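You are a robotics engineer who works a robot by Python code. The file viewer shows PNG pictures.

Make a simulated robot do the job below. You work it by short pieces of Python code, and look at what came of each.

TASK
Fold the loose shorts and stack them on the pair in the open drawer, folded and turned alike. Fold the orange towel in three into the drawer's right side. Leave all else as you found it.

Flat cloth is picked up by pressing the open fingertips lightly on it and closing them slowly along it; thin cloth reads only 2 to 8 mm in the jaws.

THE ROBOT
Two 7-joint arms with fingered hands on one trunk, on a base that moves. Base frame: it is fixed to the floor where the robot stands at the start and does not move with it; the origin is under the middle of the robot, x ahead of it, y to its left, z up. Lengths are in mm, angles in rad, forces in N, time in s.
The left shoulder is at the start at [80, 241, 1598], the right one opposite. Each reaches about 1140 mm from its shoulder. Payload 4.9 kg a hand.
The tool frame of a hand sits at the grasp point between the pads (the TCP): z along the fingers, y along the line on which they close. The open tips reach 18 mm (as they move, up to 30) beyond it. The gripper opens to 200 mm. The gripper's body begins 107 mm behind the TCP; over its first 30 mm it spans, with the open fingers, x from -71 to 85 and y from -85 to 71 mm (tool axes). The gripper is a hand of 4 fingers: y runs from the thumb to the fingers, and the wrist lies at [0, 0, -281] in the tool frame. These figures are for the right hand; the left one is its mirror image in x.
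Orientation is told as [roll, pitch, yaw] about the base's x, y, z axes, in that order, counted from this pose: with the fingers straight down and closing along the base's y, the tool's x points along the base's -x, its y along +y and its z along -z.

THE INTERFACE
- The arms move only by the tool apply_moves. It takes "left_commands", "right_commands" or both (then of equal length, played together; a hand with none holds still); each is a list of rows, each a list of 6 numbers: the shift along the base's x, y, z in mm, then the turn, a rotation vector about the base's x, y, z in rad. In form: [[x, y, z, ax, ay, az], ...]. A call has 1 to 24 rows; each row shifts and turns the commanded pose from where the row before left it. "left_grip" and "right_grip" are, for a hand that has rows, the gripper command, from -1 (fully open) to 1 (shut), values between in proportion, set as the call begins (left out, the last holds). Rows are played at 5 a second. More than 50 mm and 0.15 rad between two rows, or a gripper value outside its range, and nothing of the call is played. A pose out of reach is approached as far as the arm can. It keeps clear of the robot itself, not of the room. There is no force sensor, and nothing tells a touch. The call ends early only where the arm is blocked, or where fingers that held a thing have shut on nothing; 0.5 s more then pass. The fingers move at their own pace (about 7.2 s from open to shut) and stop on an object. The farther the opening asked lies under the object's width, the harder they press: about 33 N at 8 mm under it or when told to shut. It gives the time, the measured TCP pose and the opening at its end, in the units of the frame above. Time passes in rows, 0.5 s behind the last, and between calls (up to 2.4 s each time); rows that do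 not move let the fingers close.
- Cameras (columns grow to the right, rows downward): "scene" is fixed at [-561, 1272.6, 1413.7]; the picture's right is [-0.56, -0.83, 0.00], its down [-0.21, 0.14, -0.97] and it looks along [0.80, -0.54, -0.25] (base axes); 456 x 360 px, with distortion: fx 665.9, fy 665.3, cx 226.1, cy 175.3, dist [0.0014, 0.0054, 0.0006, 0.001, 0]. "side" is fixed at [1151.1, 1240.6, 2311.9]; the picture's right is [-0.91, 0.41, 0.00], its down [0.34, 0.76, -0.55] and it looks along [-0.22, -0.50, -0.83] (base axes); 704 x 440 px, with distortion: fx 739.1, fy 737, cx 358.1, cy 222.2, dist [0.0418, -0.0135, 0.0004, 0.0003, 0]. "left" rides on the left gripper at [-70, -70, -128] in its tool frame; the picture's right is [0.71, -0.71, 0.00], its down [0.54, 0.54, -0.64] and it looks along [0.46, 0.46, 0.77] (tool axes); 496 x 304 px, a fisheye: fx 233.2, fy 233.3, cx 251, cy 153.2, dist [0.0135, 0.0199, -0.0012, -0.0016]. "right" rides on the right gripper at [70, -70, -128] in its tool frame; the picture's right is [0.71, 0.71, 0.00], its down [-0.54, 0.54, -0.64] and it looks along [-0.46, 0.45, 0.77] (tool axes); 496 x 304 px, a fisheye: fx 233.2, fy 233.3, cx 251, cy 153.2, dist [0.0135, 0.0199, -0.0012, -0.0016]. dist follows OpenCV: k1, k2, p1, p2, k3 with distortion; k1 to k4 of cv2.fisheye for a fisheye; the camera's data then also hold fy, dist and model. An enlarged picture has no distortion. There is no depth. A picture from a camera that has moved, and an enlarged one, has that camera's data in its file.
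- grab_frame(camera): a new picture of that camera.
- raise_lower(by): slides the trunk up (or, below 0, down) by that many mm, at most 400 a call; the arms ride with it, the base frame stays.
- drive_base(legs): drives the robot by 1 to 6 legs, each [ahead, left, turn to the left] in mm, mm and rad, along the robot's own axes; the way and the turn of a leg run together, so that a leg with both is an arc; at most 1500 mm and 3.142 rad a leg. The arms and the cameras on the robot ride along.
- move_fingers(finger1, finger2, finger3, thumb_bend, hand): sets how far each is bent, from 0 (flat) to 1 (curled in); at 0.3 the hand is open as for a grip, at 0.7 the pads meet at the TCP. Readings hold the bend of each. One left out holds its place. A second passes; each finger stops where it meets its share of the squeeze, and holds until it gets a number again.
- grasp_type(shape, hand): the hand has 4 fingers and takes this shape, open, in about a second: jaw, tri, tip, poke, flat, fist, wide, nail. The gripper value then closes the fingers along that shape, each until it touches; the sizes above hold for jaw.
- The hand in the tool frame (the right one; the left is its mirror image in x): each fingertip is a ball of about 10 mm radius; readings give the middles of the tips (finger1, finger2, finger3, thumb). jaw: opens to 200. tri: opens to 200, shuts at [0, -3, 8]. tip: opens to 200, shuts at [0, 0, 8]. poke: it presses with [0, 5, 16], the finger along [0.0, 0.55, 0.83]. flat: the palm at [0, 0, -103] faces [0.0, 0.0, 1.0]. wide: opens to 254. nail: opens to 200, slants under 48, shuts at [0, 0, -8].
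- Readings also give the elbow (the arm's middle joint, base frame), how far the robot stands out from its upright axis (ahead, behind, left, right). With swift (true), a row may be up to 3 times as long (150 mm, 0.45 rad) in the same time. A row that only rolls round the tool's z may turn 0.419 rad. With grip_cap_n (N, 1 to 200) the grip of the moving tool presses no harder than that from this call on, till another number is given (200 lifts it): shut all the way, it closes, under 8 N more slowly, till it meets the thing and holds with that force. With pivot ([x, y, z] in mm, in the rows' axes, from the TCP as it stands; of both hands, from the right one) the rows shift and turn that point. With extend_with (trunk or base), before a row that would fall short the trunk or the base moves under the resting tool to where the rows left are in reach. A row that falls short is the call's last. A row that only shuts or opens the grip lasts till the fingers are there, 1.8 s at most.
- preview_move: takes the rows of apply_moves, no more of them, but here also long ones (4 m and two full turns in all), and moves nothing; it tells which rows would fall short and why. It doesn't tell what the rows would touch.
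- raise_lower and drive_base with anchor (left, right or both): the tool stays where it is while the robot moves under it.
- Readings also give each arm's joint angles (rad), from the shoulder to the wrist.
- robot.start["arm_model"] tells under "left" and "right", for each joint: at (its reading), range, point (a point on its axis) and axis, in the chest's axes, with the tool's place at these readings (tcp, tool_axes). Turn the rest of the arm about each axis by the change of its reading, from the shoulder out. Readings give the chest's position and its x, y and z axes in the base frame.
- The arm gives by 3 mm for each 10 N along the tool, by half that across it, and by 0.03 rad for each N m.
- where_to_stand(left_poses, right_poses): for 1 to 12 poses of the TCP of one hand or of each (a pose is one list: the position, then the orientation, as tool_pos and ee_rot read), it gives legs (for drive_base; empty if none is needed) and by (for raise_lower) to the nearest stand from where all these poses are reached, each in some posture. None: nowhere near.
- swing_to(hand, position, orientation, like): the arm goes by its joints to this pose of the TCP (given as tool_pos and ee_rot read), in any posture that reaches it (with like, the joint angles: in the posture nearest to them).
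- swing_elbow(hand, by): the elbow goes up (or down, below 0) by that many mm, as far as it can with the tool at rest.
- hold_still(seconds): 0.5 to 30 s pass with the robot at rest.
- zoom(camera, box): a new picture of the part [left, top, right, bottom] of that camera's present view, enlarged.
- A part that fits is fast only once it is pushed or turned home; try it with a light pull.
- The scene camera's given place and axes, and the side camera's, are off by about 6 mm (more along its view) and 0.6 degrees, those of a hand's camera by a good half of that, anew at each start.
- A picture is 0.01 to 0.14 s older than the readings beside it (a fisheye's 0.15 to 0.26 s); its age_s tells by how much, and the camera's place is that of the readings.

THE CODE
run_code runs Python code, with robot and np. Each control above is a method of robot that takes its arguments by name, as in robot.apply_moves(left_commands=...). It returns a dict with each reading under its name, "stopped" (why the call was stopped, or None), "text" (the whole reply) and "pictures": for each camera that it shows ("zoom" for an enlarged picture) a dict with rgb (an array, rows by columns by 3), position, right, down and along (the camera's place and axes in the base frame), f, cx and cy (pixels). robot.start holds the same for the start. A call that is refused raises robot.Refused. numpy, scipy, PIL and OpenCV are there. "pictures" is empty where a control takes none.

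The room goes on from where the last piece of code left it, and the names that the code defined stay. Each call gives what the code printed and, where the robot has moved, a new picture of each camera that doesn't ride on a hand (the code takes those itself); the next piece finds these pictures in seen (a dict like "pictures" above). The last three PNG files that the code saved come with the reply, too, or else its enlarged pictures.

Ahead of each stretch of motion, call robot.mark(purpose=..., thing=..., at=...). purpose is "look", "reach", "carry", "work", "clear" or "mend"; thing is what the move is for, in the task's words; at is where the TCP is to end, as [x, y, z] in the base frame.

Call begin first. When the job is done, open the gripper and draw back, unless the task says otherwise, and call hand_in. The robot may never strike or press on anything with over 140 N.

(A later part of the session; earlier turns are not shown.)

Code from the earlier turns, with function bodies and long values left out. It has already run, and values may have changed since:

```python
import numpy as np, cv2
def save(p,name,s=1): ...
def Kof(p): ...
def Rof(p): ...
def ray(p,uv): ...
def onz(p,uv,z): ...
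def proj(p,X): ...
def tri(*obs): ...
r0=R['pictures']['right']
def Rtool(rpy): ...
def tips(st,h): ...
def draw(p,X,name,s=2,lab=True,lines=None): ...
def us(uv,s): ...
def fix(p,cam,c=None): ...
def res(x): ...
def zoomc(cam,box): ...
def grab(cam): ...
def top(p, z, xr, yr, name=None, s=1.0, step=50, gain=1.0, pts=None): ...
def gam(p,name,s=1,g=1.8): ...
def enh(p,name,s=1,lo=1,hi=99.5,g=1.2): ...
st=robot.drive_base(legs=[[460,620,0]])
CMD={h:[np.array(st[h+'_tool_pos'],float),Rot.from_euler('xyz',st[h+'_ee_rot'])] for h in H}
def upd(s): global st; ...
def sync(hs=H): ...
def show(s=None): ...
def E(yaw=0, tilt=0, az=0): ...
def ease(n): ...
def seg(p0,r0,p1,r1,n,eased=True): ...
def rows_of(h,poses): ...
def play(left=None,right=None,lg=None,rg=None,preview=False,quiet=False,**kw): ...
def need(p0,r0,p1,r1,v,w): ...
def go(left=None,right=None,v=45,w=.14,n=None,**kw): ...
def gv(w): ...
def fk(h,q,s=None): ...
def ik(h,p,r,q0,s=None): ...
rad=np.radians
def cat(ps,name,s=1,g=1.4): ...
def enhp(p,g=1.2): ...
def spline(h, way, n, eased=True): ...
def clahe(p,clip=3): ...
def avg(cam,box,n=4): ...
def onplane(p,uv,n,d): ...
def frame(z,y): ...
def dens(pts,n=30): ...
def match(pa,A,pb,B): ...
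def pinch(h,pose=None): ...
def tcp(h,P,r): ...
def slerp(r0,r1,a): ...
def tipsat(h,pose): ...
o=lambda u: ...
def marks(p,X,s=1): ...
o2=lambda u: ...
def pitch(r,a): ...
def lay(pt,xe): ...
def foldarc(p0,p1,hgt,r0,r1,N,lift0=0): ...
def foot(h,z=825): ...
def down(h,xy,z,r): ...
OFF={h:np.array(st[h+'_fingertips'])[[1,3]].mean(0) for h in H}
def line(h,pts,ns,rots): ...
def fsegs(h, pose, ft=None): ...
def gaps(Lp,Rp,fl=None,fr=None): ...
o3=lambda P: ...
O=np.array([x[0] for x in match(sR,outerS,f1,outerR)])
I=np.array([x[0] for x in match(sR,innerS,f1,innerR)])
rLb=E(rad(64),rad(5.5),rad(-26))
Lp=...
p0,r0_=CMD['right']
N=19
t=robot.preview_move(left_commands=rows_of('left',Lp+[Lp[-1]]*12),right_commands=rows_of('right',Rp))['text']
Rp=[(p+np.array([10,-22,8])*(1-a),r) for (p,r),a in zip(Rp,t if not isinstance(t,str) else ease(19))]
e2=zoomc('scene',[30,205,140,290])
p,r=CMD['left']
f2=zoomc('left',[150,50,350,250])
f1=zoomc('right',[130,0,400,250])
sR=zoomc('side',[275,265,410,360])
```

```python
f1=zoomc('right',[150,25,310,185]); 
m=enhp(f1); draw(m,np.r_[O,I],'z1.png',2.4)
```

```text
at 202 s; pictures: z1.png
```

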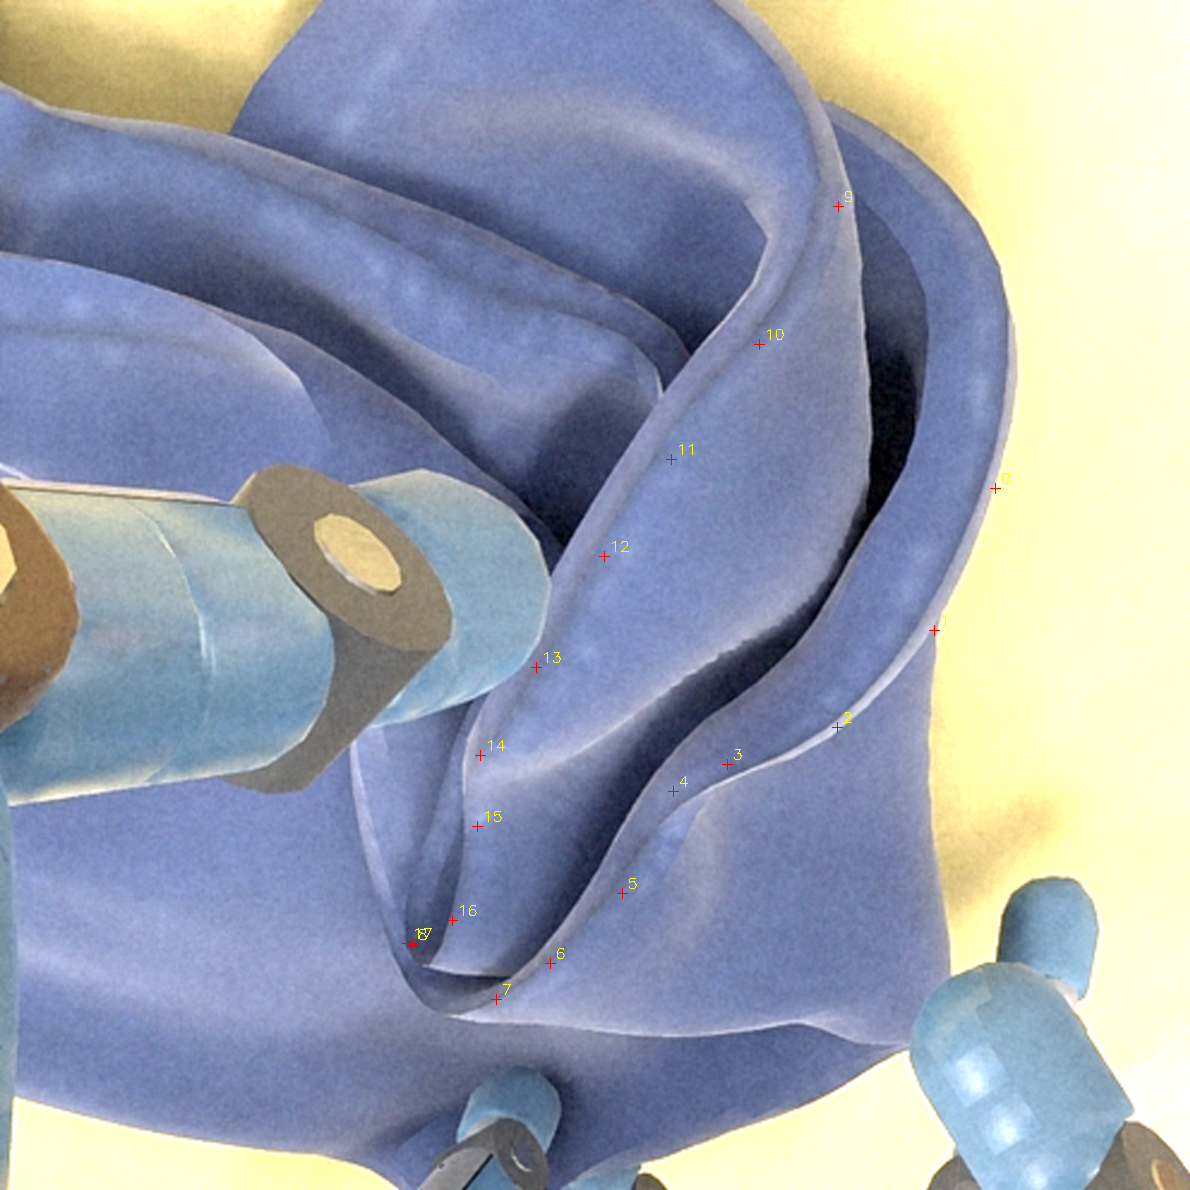

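```python
robot.mark(purpose='mend',thing='shorts: pleat at the right end of the cross fold',at=[878,622,860])
p,r=CMD['left']
Lp=[(p+[0,0,1.0*i],r) for i in range(1,6)]+spline('left',[(p+[-6,5,25],r),(p+[-25,45,70],r),(p+[-45,120,95],r)],7)
rN=E(rad(12),rad(6),rad(-78))
Rp=[tuple(CMD['right'])]*7+seg(*CMD['right'],[880,620,925],rN,10)
g=gaps(Lp,Rp); print(g)
t=robot.preview_move(left_commands=rows_of('left',Lp+[Lp[-1]]*5),right_commands=rows_of('right',Rp))['text']; print(t)
if min(g)>40 and 'every row is in reach' in t:
    play(left=Lp,right=Rp,lg=gv(52),rg=gv(54))
    f1=zoomc('right',[140,0,380,230]); e2=zoomc('scene',[30,205,140,290])
    t_=tips(st,'right')[[1,3]]; t_[:,2]=865
    cat([marks(enhp(f1),t_),marks(enhp(e2),t_)],'c.png',1.6,1)
```

```text
[99, 99, 99, 98, 98, 100, 107, 127, 155, 170, 180, 180, 169, 161, 154, 149, 141]
every row is in reach
left fingertips at the last pose, as now bent (base frame): [[842.0, 967.0, 936.0], [787.0, 849.0, 930.0], [728.0, 733.0, 936.0], [807.0, 839.0, 932.0]]
right fingertips at the last pose, as now bent (base frame): [[735.0, 590.0, 937.0], [869.0, 659.0, 913.0], [1017.0, 649.0, 937.0], [887.0, 576.0, 922.0]]
t 206.8 stopped None base [456.8, 614.4, 0.001] trunk [-515.0, 325.0]
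  left [784.7, 850.3, 934.5] [-0.096, -0.002, 1.12] w 52.7 cmd [784.  851.  935.3] elb [798.0, 1213.0, 1430.0] q [0.998, 1.496, -2.562, 2.487, 0.55, -1.087, -1.78]
  right [877.2, 619.8, 925.4] [-0.105, -0.004, 0.208] w 52.0 cmd [880. 620. 925.] elb [918.0, 245.0, 1294.0] q [0.414, 1.138, -2.019, 2.051, 0.969, -1.518, 0.009]
at 207 s; pictures: scene, side, c.png
```

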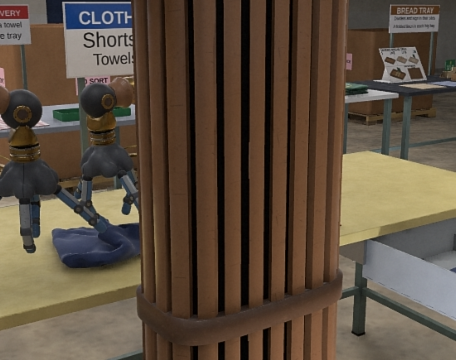

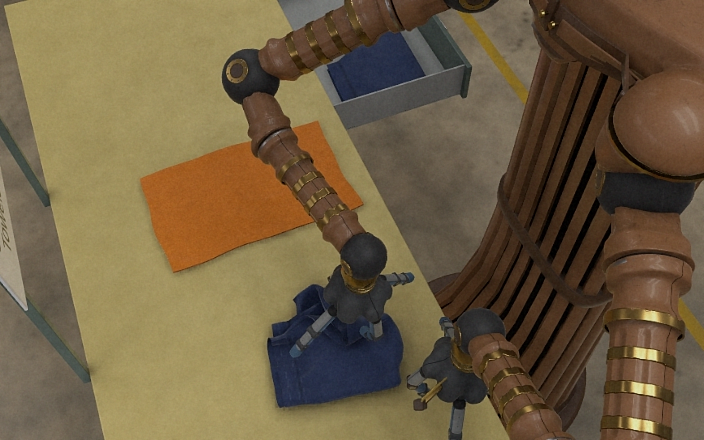

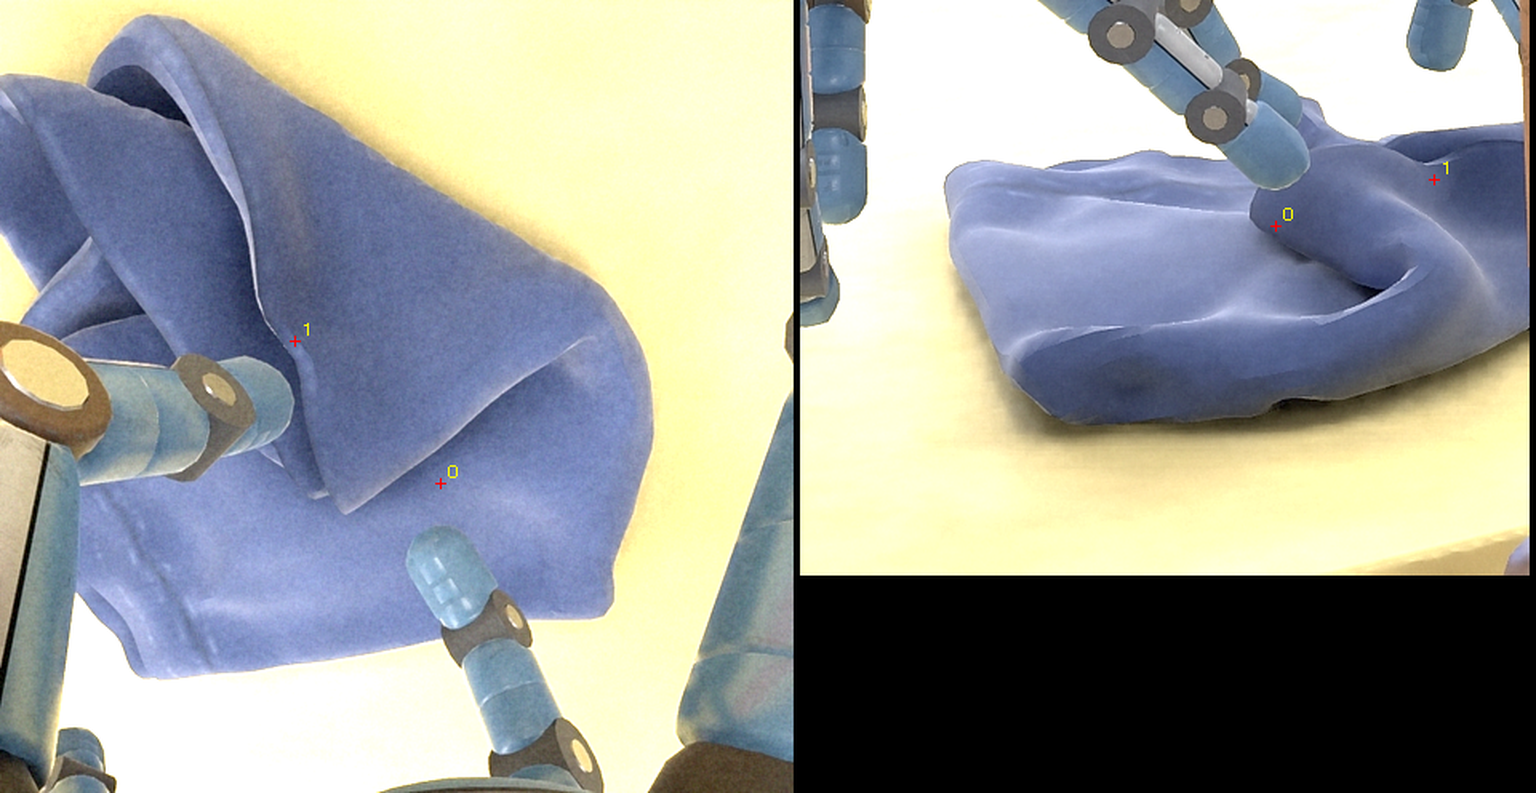

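```python
rN=E(rad(0),rad(6),rad(-90))
play(right=spline('right',[([869,619,895],rN),([869,618,860],rN)],5))
print(tips(st,'right').round(1))
f1=zoomc('right',[140,20,380,250]); e2=zoomc('scene',[40,205,140,285])
cat([enhp(f1),enhp(e2)],'c.png',1.6,1)
```

```text
t 208.3 stopped None base [456.8, 614.4, 0.001] trunk [-515.0, 325.0]
  left [784.6, 850.3, 934.5] [-0.096, -0.002, 1.12] w 52.7 cmd [784.  851.  935.3] elb [799.0, 1213.0, 1430.0] q [0.998, 1.496, -2.562, 2.487, 0.55, -1.087, -1.782]
  right [866.8, 618.4, 861.3] [-0.103, 0.0, -0.004] w 52.4 cmd [869. 618. 860.] elb [890.0, 245.0, 1248.0] q [0.44, 1.023, -2.072, 1.943, 0.878, -1.478, 0.148]
[[ 724.2  620.6  871.9]
 [ 866.1  653.5  849.8]
 [1013.   618.8  874.6]
 [ 866.   580.7  857.8]]
at 209 s; pictures: scene, side, c.png
```

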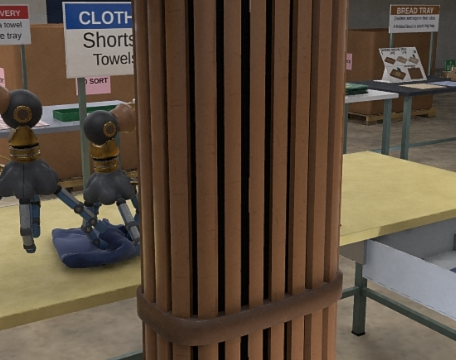

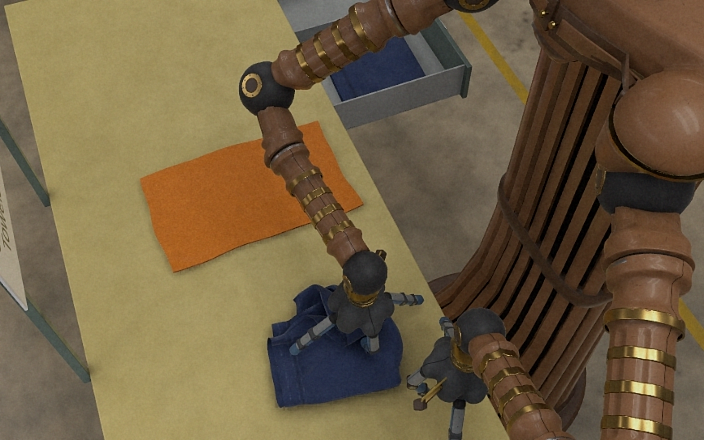

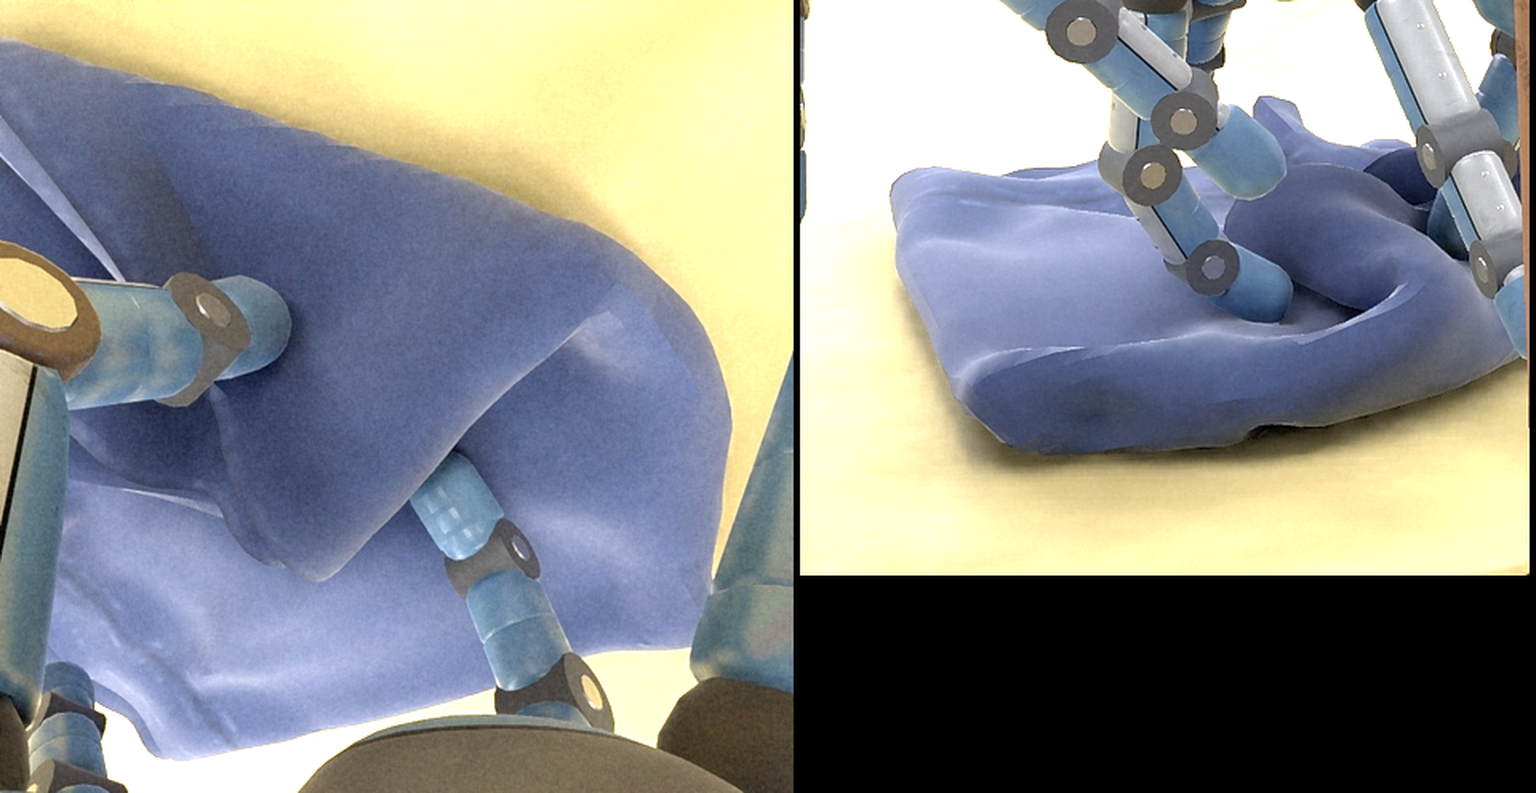

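```python
import inspect
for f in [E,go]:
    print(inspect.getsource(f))
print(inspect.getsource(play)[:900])
show()
print(tips(st,'right').round(0)); print(tips(st,'left').round(0))
S=grab('side'); Rr=grab('right'); Ll=grab('left')
cat([enhp(Rr),enhp(Ll)],'a.png',s=2,g=1.0)
u=proj(S,[[900,640,830]])[0]
Z=zoomc('side',[u[0]-130,u[1]-85,u[0]+130,u[1]+85])
enh(Z,'b.png',s=1.5)
top(Z,830,(680,1150),(430,900),'c.png',s=2,gain=1.5)
```

```text
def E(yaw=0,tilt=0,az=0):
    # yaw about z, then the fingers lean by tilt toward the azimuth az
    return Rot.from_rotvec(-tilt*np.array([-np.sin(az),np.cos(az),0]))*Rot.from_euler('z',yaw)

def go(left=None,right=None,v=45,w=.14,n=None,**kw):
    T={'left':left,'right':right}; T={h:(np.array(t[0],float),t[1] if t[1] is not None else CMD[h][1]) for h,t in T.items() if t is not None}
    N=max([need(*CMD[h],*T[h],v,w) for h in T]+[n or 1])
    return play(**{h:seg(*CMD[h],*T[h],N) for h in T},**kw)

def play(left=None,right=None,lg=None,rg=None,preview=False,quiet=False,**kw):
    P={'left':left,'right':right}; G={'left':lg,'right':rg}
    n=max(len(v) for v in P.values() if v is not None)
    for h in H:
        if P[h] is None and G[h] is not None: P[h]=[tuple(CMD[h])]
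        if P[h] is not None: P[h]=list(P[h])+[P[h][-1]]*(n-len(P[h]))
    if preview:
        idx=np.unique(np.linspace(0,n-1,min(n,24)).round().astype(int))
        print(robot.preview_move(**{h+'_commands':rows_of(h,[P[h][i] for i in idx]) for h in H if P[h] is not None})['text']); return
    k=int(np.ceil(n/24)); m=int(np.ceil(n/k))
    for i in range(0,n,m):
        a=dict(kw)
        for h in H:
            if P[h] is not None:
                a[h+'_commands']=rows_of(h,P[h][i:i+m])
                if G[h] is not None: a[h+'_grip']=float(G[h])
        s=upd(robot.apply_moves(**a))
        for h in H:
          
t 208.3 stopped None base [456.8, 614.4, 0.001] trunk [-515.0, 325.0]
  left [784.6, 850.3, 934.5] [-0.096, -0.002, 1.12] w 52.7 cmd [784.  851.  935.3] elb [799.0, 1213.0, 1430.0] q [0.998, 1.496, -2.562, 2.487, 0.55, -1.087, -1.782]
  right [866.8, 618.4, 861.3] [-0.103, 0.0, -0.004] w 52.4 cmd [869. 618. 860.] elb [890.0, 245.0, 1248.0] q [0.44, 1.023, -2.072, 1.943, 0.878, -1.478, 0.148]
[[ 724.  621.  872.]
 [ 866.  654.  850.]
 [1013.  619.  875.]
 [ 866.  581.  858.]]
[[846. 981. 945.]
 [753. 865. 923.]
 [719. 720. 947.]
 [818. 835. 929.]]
at 209 s; pictures: a.png, b.png, c.png
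```

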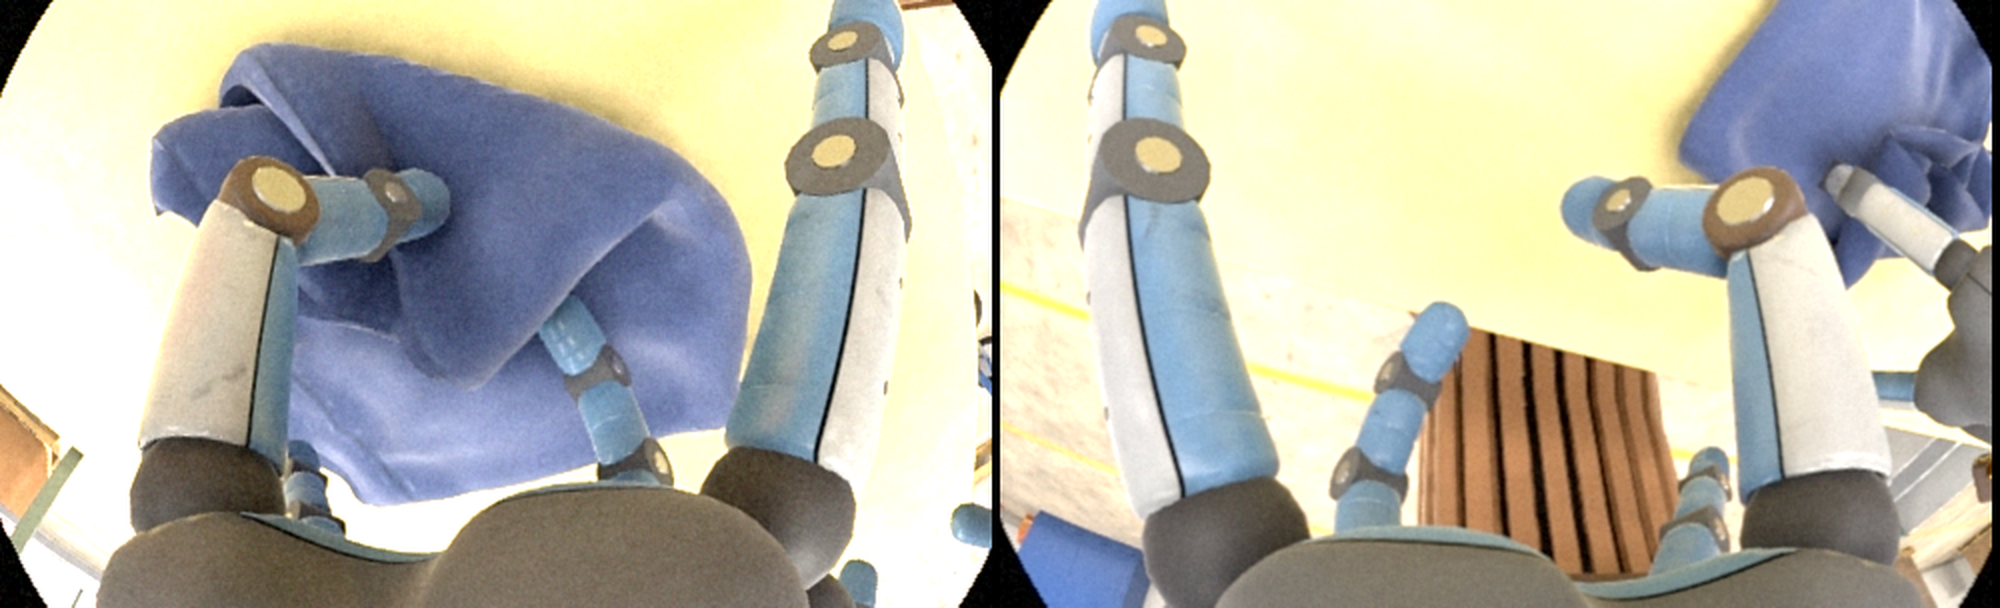

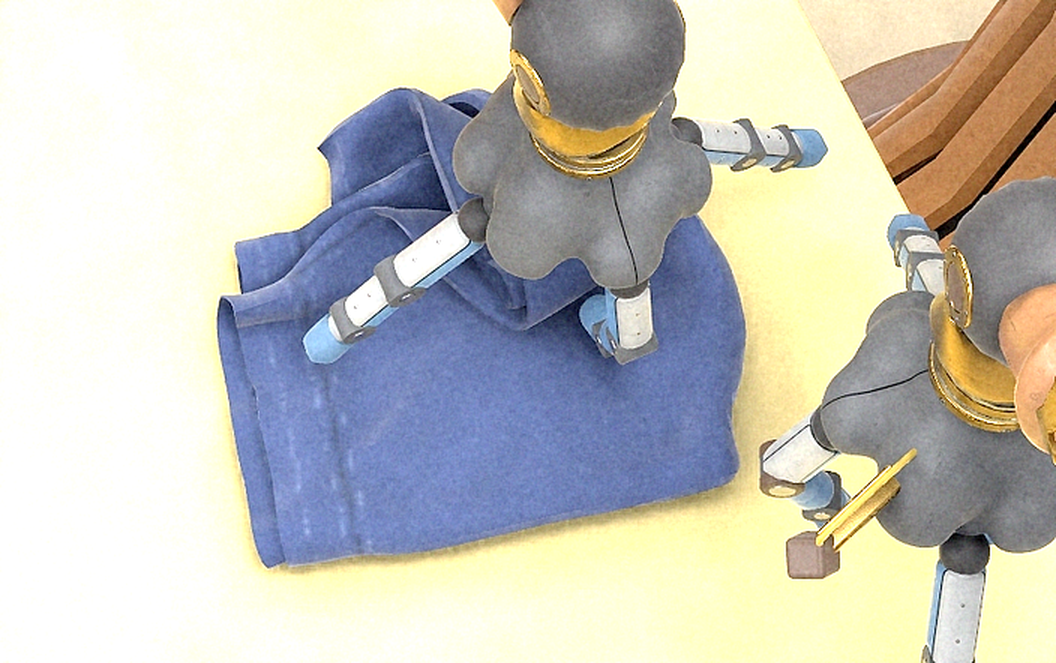

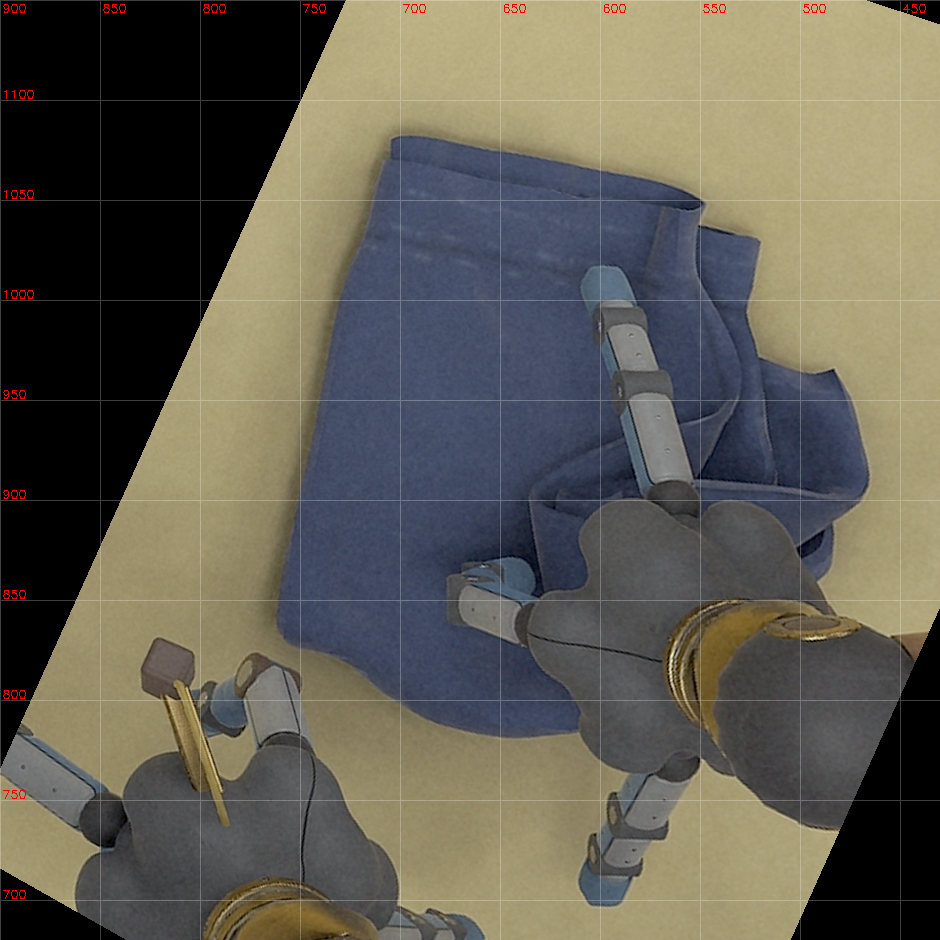

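```python
robot.mark(purpose='mend',thing='the pleated end of the folded shorts',at=[869,608,860])
p,r=CMD['right']
P=[(p+np.array([0,-10*min(1,(i+1)/5),0]),r) for i in range(9)]
s=play(right=P,rg=1)
print(tips(st,'right').round(0))
Rr=grab('right')
Z=zoomc('side',[u[0]-130,u[1]-85,u[0]+130,u[1]+85])
enh(Rr,'a.png',s=2.5); enh(Z,'b.png',s=1.5)
```

```text
t 210.9 stopped None base [456.8, 614.4, 0.001] trunk [-515.0, 325.0]
  left [784.6, 850.3, 934.5] [-0.096, -0.002, 1.12] w 52.7 cmd [784.  851.  935.3] elb [799.0, 1213.0, 1430.0] q [0.998, 1.496, -2.562, 2.487, 0.55, -1.087, -1.782]
  right [866.5, 607.9, 861.0] [-0.103, -0.002, -0.004] w 0.0 cmd [869. 608. 860.] elb [890.0, 237.0, 1253.0] q [0.459, 1.037, -2.093, 1.958, 0.878, -1.464, 0.152]
[[ 725.  610.  870.]
 [ 867.  620.  850.]
 [1010.  608.  871.]
 [ 867.  598.  854.]]
at 211 s; pictures: scene, side, a.png, b.png
```

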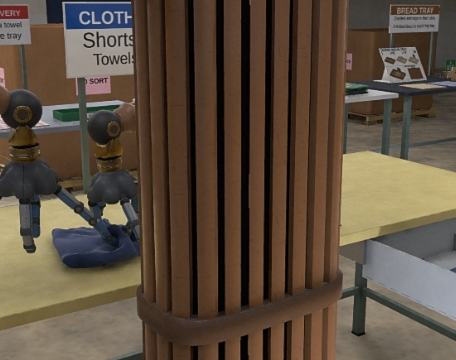

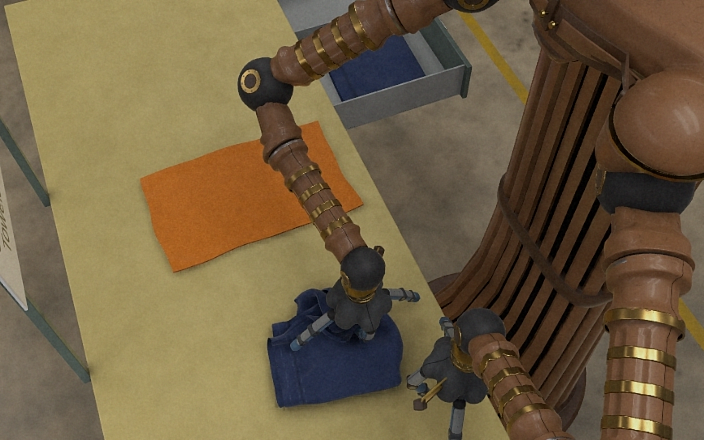

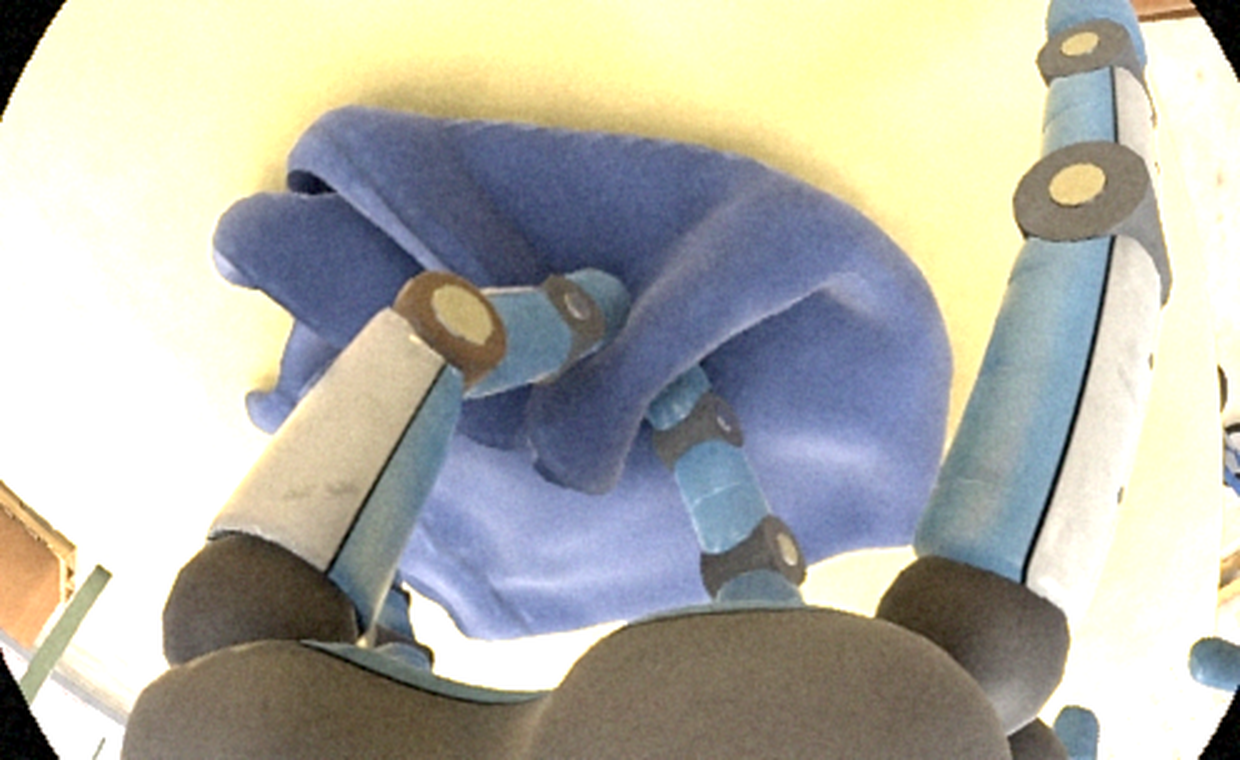

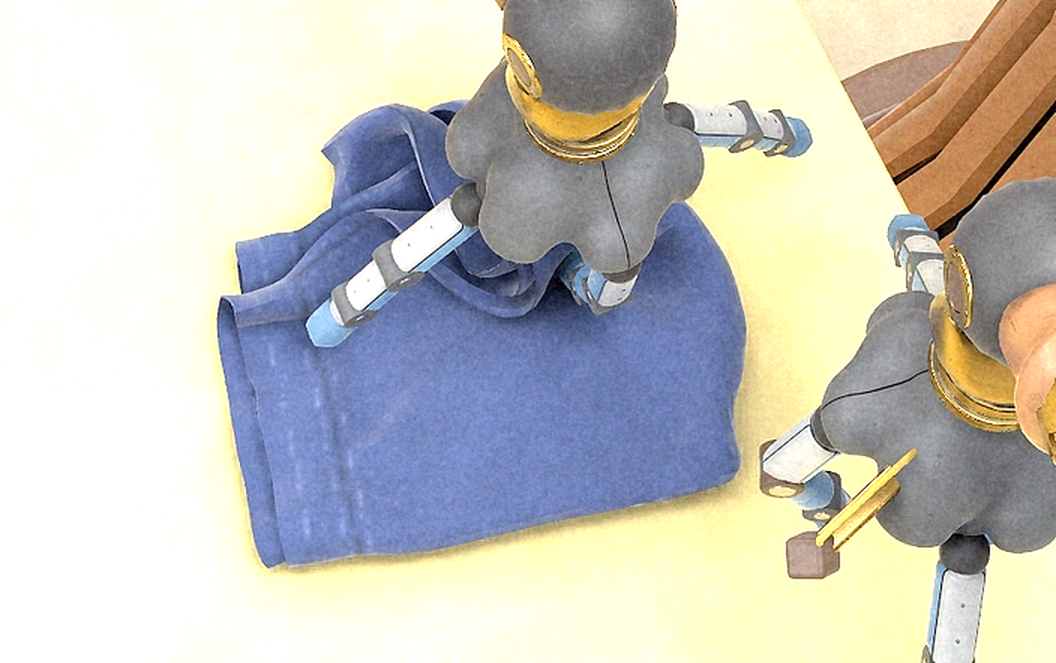

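```python
s=upd(robot.grab_frame(camera='right')); print(s.get('right_width'), s.get('right_fingertips'), s.get('right_bend'), [k for k in s.keys()])
OFF['right']=np.array(st['right_fingertips'])[[1,3]].mean(0); print(OFF, pinch('right'))
ap=np.array([800,612.]); P0=pinch('right'); a0=np.arctan2(P0[1]-ap[1],P0[0]-ap[0]); r0=np.hypot(*(P0[:2]-ap))
N=16; Rp=[]
for a in ease(N):
    az=a0+(rad(-106)-a0)*a; rr=r0-6*np.sin(np.pi*a)+(80-r0)*a**2
    z=P0[2]+ (36*np.sin(min(a*2.2,1)*np.pi/2)) -14*max(0,(a-.6)/.4)
    rot=E(rad(-102)*a,rad(6)*(1-a),rad(-90))
    Rp.append(tcp('right',[ap[0]+rr*np.cos(az),ap[1]+rr*np.sin(az),z],rot))
print([pinch('right',q).round() for q in Rp[::3]])
print(gaps([tuple(CMD['left'])],Rp))
play(right=Rp,preview=True)
```

```text
None None None ['stopped', 'text', 'taken', 'pictures']
Traceback (most recent call last):
  File "code93", line 2, in <module>
    OFF['right']=np.array(st['right_fingertips'])[[1,3]].mean(0); print(OFF, pinch('right'))
                          ~~^^^^^^^^^^^^^^^^^^^^
KeyError: 'right_fingertips'
at 211 s; pictures: none, as the robot has not moved
```

```python
s=upd(robot.hold_still(seconds=0.5)); show(); print(st['right_fingertips'], [ (k,st[k]) for k in st if 'bend' in k])
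OFF['right']=np.array(st['right_fingertips'])[[1,3]].mean(0); print(OFF, pinch('right'))
ap=np.array([800,612.]); P0=pinch('right'); a0=np.arctan2(P0[1]-ap[1],P0[0]-ap[0]); r0=np.hypot(*(P0[:2]-ap))
N=16; Rp=[]
for a in ease(N):
    az=a0+(rad(-106)-a0)*a; rr=r0-6*np.sin(np.pi*a)+(80-r0)*a**2
    z=P0[2]+ (36*np.sin(min(a*2.2,1)*np.pi/2)) -14*max(0,(a-.6)/.4)
    rot=E(rad(-102)*a,rad(6)*(1-a),rad(-90))
    Rp.append(tcp('right',[ap[0]+rr*np.cos(az),ap[1]+rr*np.sin(az),z],rot))
print([pinch('right',q).round() for q in Rp[::3]])
print(gaps([tuple(CMD['left'])],Rp))
play(right=Rp,preview=True)
```

```text
t 211.5 stopped None base [456.8, 614.4, 0.001] trunk [-515.0, 325.0]
  left [784.6, 850.3, 934.5] [-0.096, -0.002, 1.12] w 52.7 cmd [784.  851.  935.3] elb [798.0, 1213.0, 1430.0] q [0.998, 1.496, -2.562, 2.487, 0.55, -1.087, -1.782]
  right [866.5, 608.0, 860.9] [-0.103, 0.0, -0.004] w 0.0 cmd [869. 608. 860.] elb [890.0, 237.0, 1253.0] q [0.459, 1.037, -2.093, 1.958, 0.878, -1.464, 0.152]
[[125.8, 0.2, 0.7], [-0.4, 13.6, 9.6], [-127.5, 0.1, 1.0], [-0.5, -9.0, 7.7]] [('left_bend', [0.0, 0.59, 0.0, 0.59]), ('right_bend', [0.19, 0.68, 0.18, 0.7])]
{'left': array([  0.35, -10.65,   5.9 ]), 'right': array([-0.45,  2.3 ,  8.65])} [869.45       609.38322915 851.15697014]
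[array([869., 605., 855.]), array([859., 583., 877.]), array([845., 564., 887.]), array([826., 549., 886.]), array([802., 538., 879.]), array([778., 535., 873.])]
[120, 115, 110, 105, 100, 96, 93, 92, 92, 94, 97, 101, 105, 110, 114, 116]
every row is in reach
right fingertips at the last pose, as now bent (base frame): [[800.0, 658.0, 881.0], [787.0, 532.0, 873.0], [747.0, 411.0, 883.0], [764.0, 537.0, 874.0]]
at 212 s; pictures: scene, side
```

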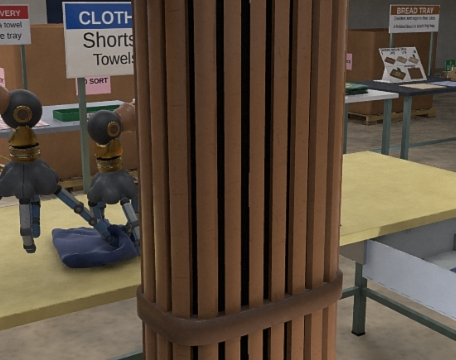

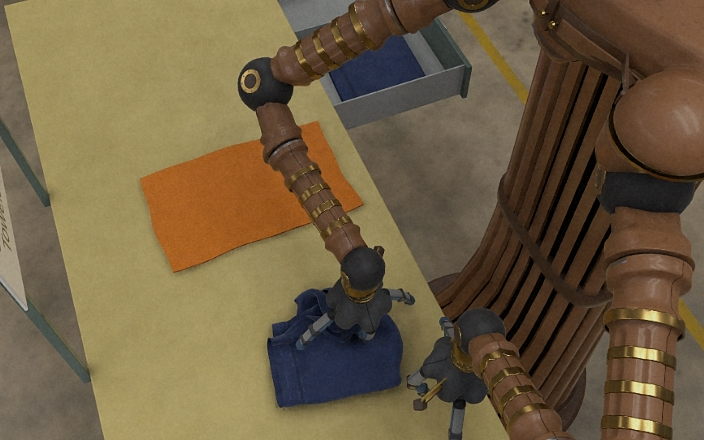

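```python
robot.mark(purpose='mend',thing='the pleated end of the folded shorts',at=[778,535,882])
s=play(right=Rp)
print(st['right_fingertips'], [ (k,st[k]) for k in st if 'bend' in k])
Rr=grab('right'); Ll=grab('left')
Z=zoomc('side',[u[0]-130,u[1]-95,u[0]+130,u[1]+75])
cat([enhp(Rr),enhp(Ll)],'a.png',s=2,g=1.0); enh(Z,'b.png',s=1.5)
top(Z,830,(680,1150),(400,870),'c.png',s=2,gain=1.5)
```

```text
t 215.8 stopped None base [456.8, 614.4, 0.001] trunk [-515.0, 325.0]
  left [784.6, 850.1, 934.5] [-0.096, -0.002, 1.12] w 52.7 cmd [784.  851.  935.3] elb [799.0, 1213.0, 1430.0] q [0.998, 1.497, -2.56, 2.487, 0.552, -1.086, -1.782]
  right [772.8, 534.4, 881.7] [0.0, -0.003, -1.782] w 0.0 cmd [775.8 536.  881.8] elb [674.0, 132.0, 1142.0] q [1.164, 0.719, -2.334, 2.272, 0.499, -1.714, 1.595]
[[115.3, -0.2, 6.2], [6.8, 13.8, 9.5], [-114.7, -0.6, 5.8], [0.2, -7.6, 8.1]] [('left_bend', [0.0, 0.59, 0.0, 0.59]), ('right_bend', [0.26, 0.68, 0.26, 0.7])]
at 216 s; pictures: scene, side, a.png, b.png, c.png
```

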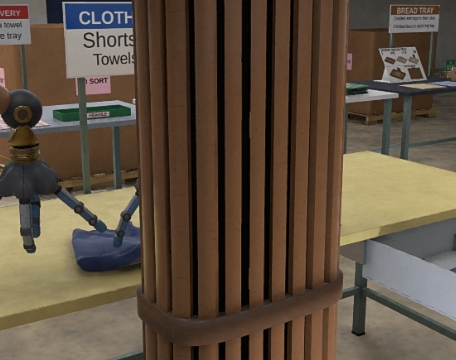

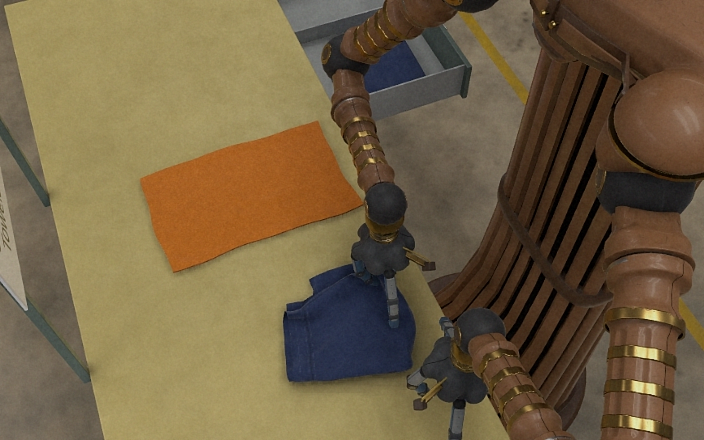

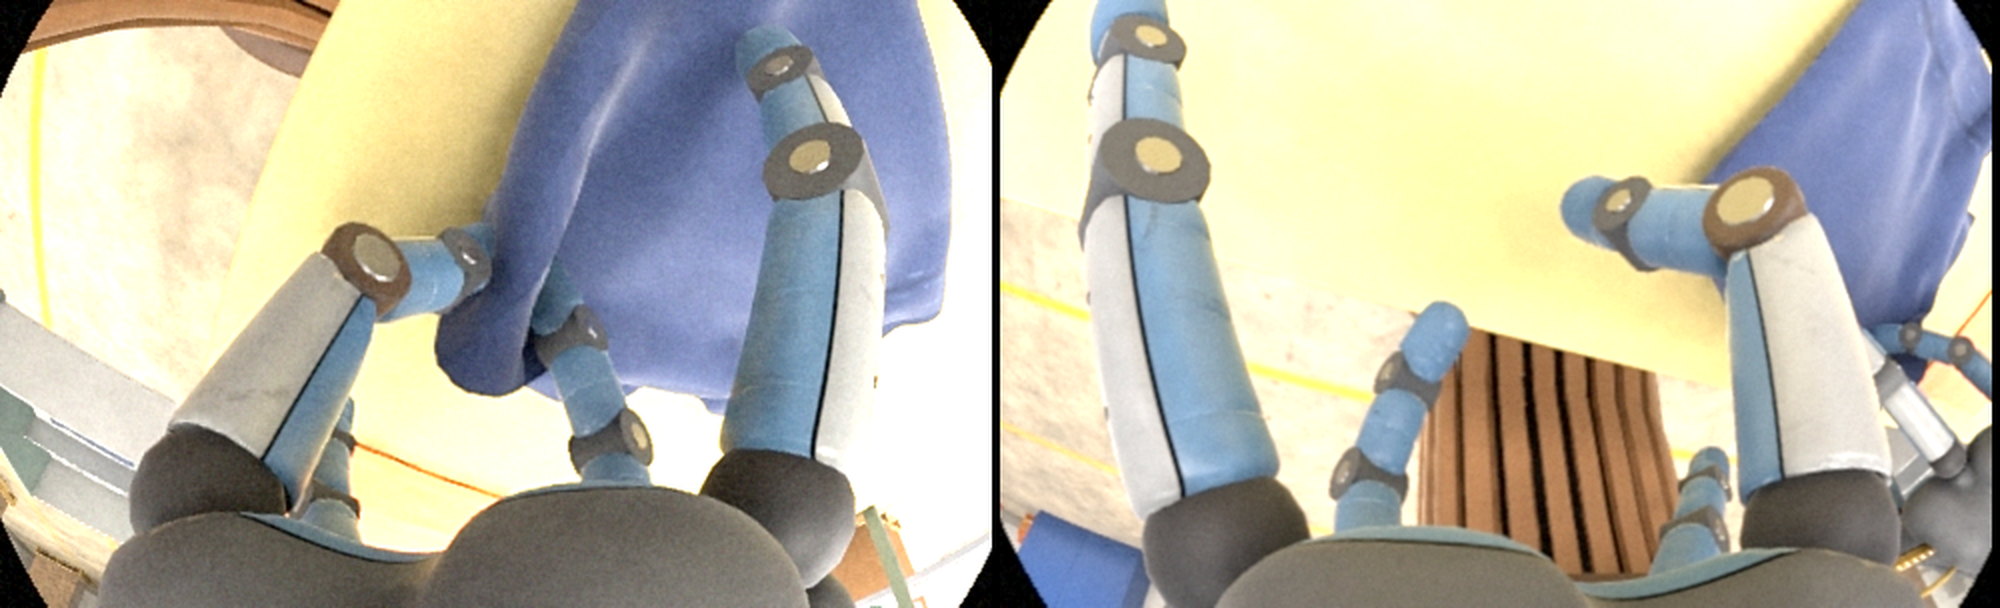

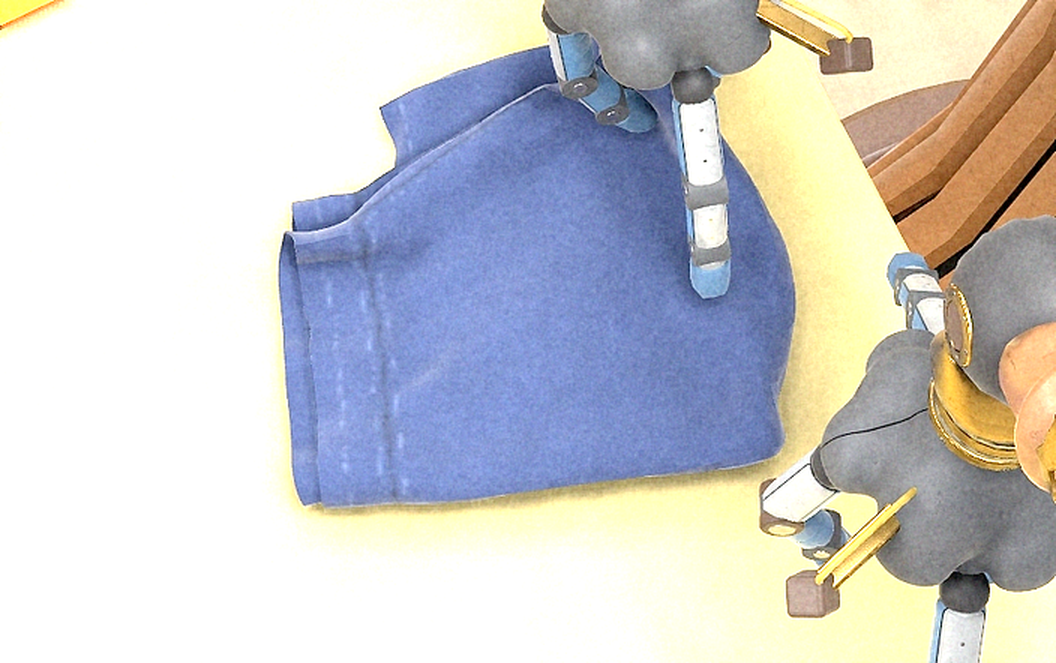

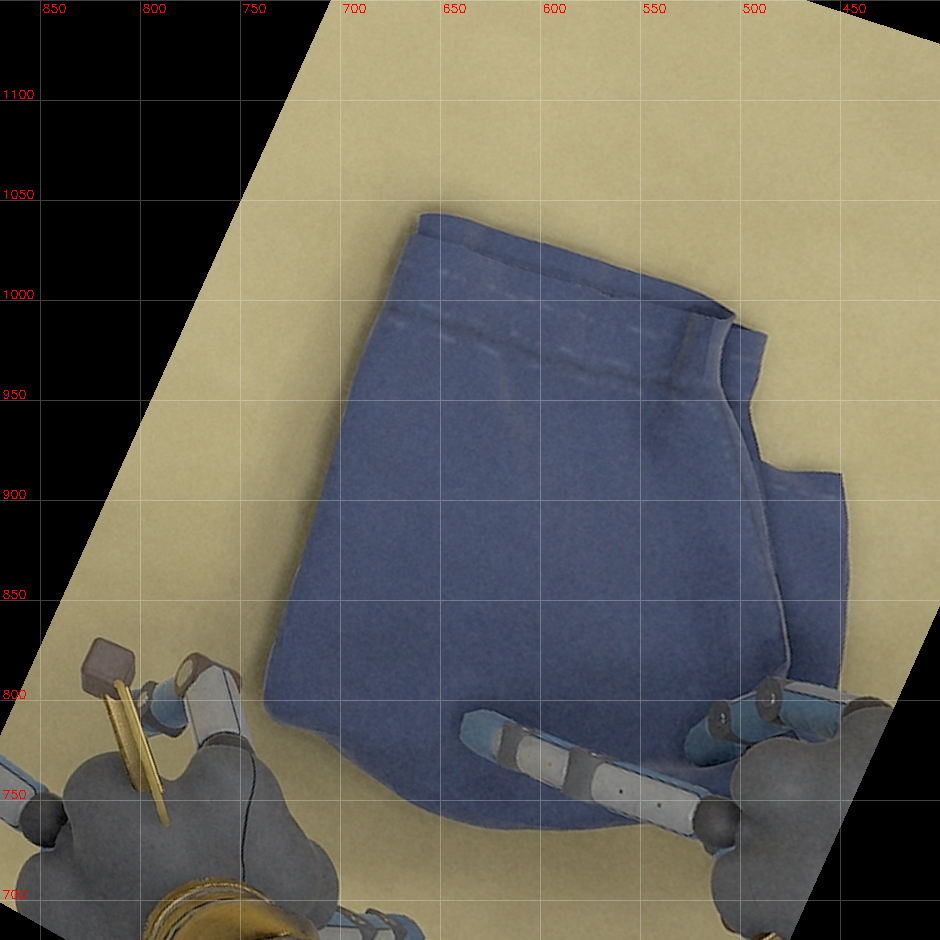

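```python
print(Rr['position'],Ll['position'])
top(enhp(Rr),835,(660,1060),(400,800),'a.png',s=2.2,pts=[pinch('right')])
top(enhp(Ll),835,(660,1060),(450,850),'b.png',s=2.2)
Sc=grab('scene'); us_=proj(Sc,[[800,680,840]])[0]; print(us_)
Zs=zoomc('scene',[us_[0]-55,us_[1]-50,us_[0]+45,us_[1]+30]); enh(Zs,'c.png',s=2)
```

```text
[ 719.6  618.5 1008.9] [ 866.3  887.1 1069.2]
[104.04262038 258.83719877]
at 216 s; pictures: a.png, b.png, c.png
```

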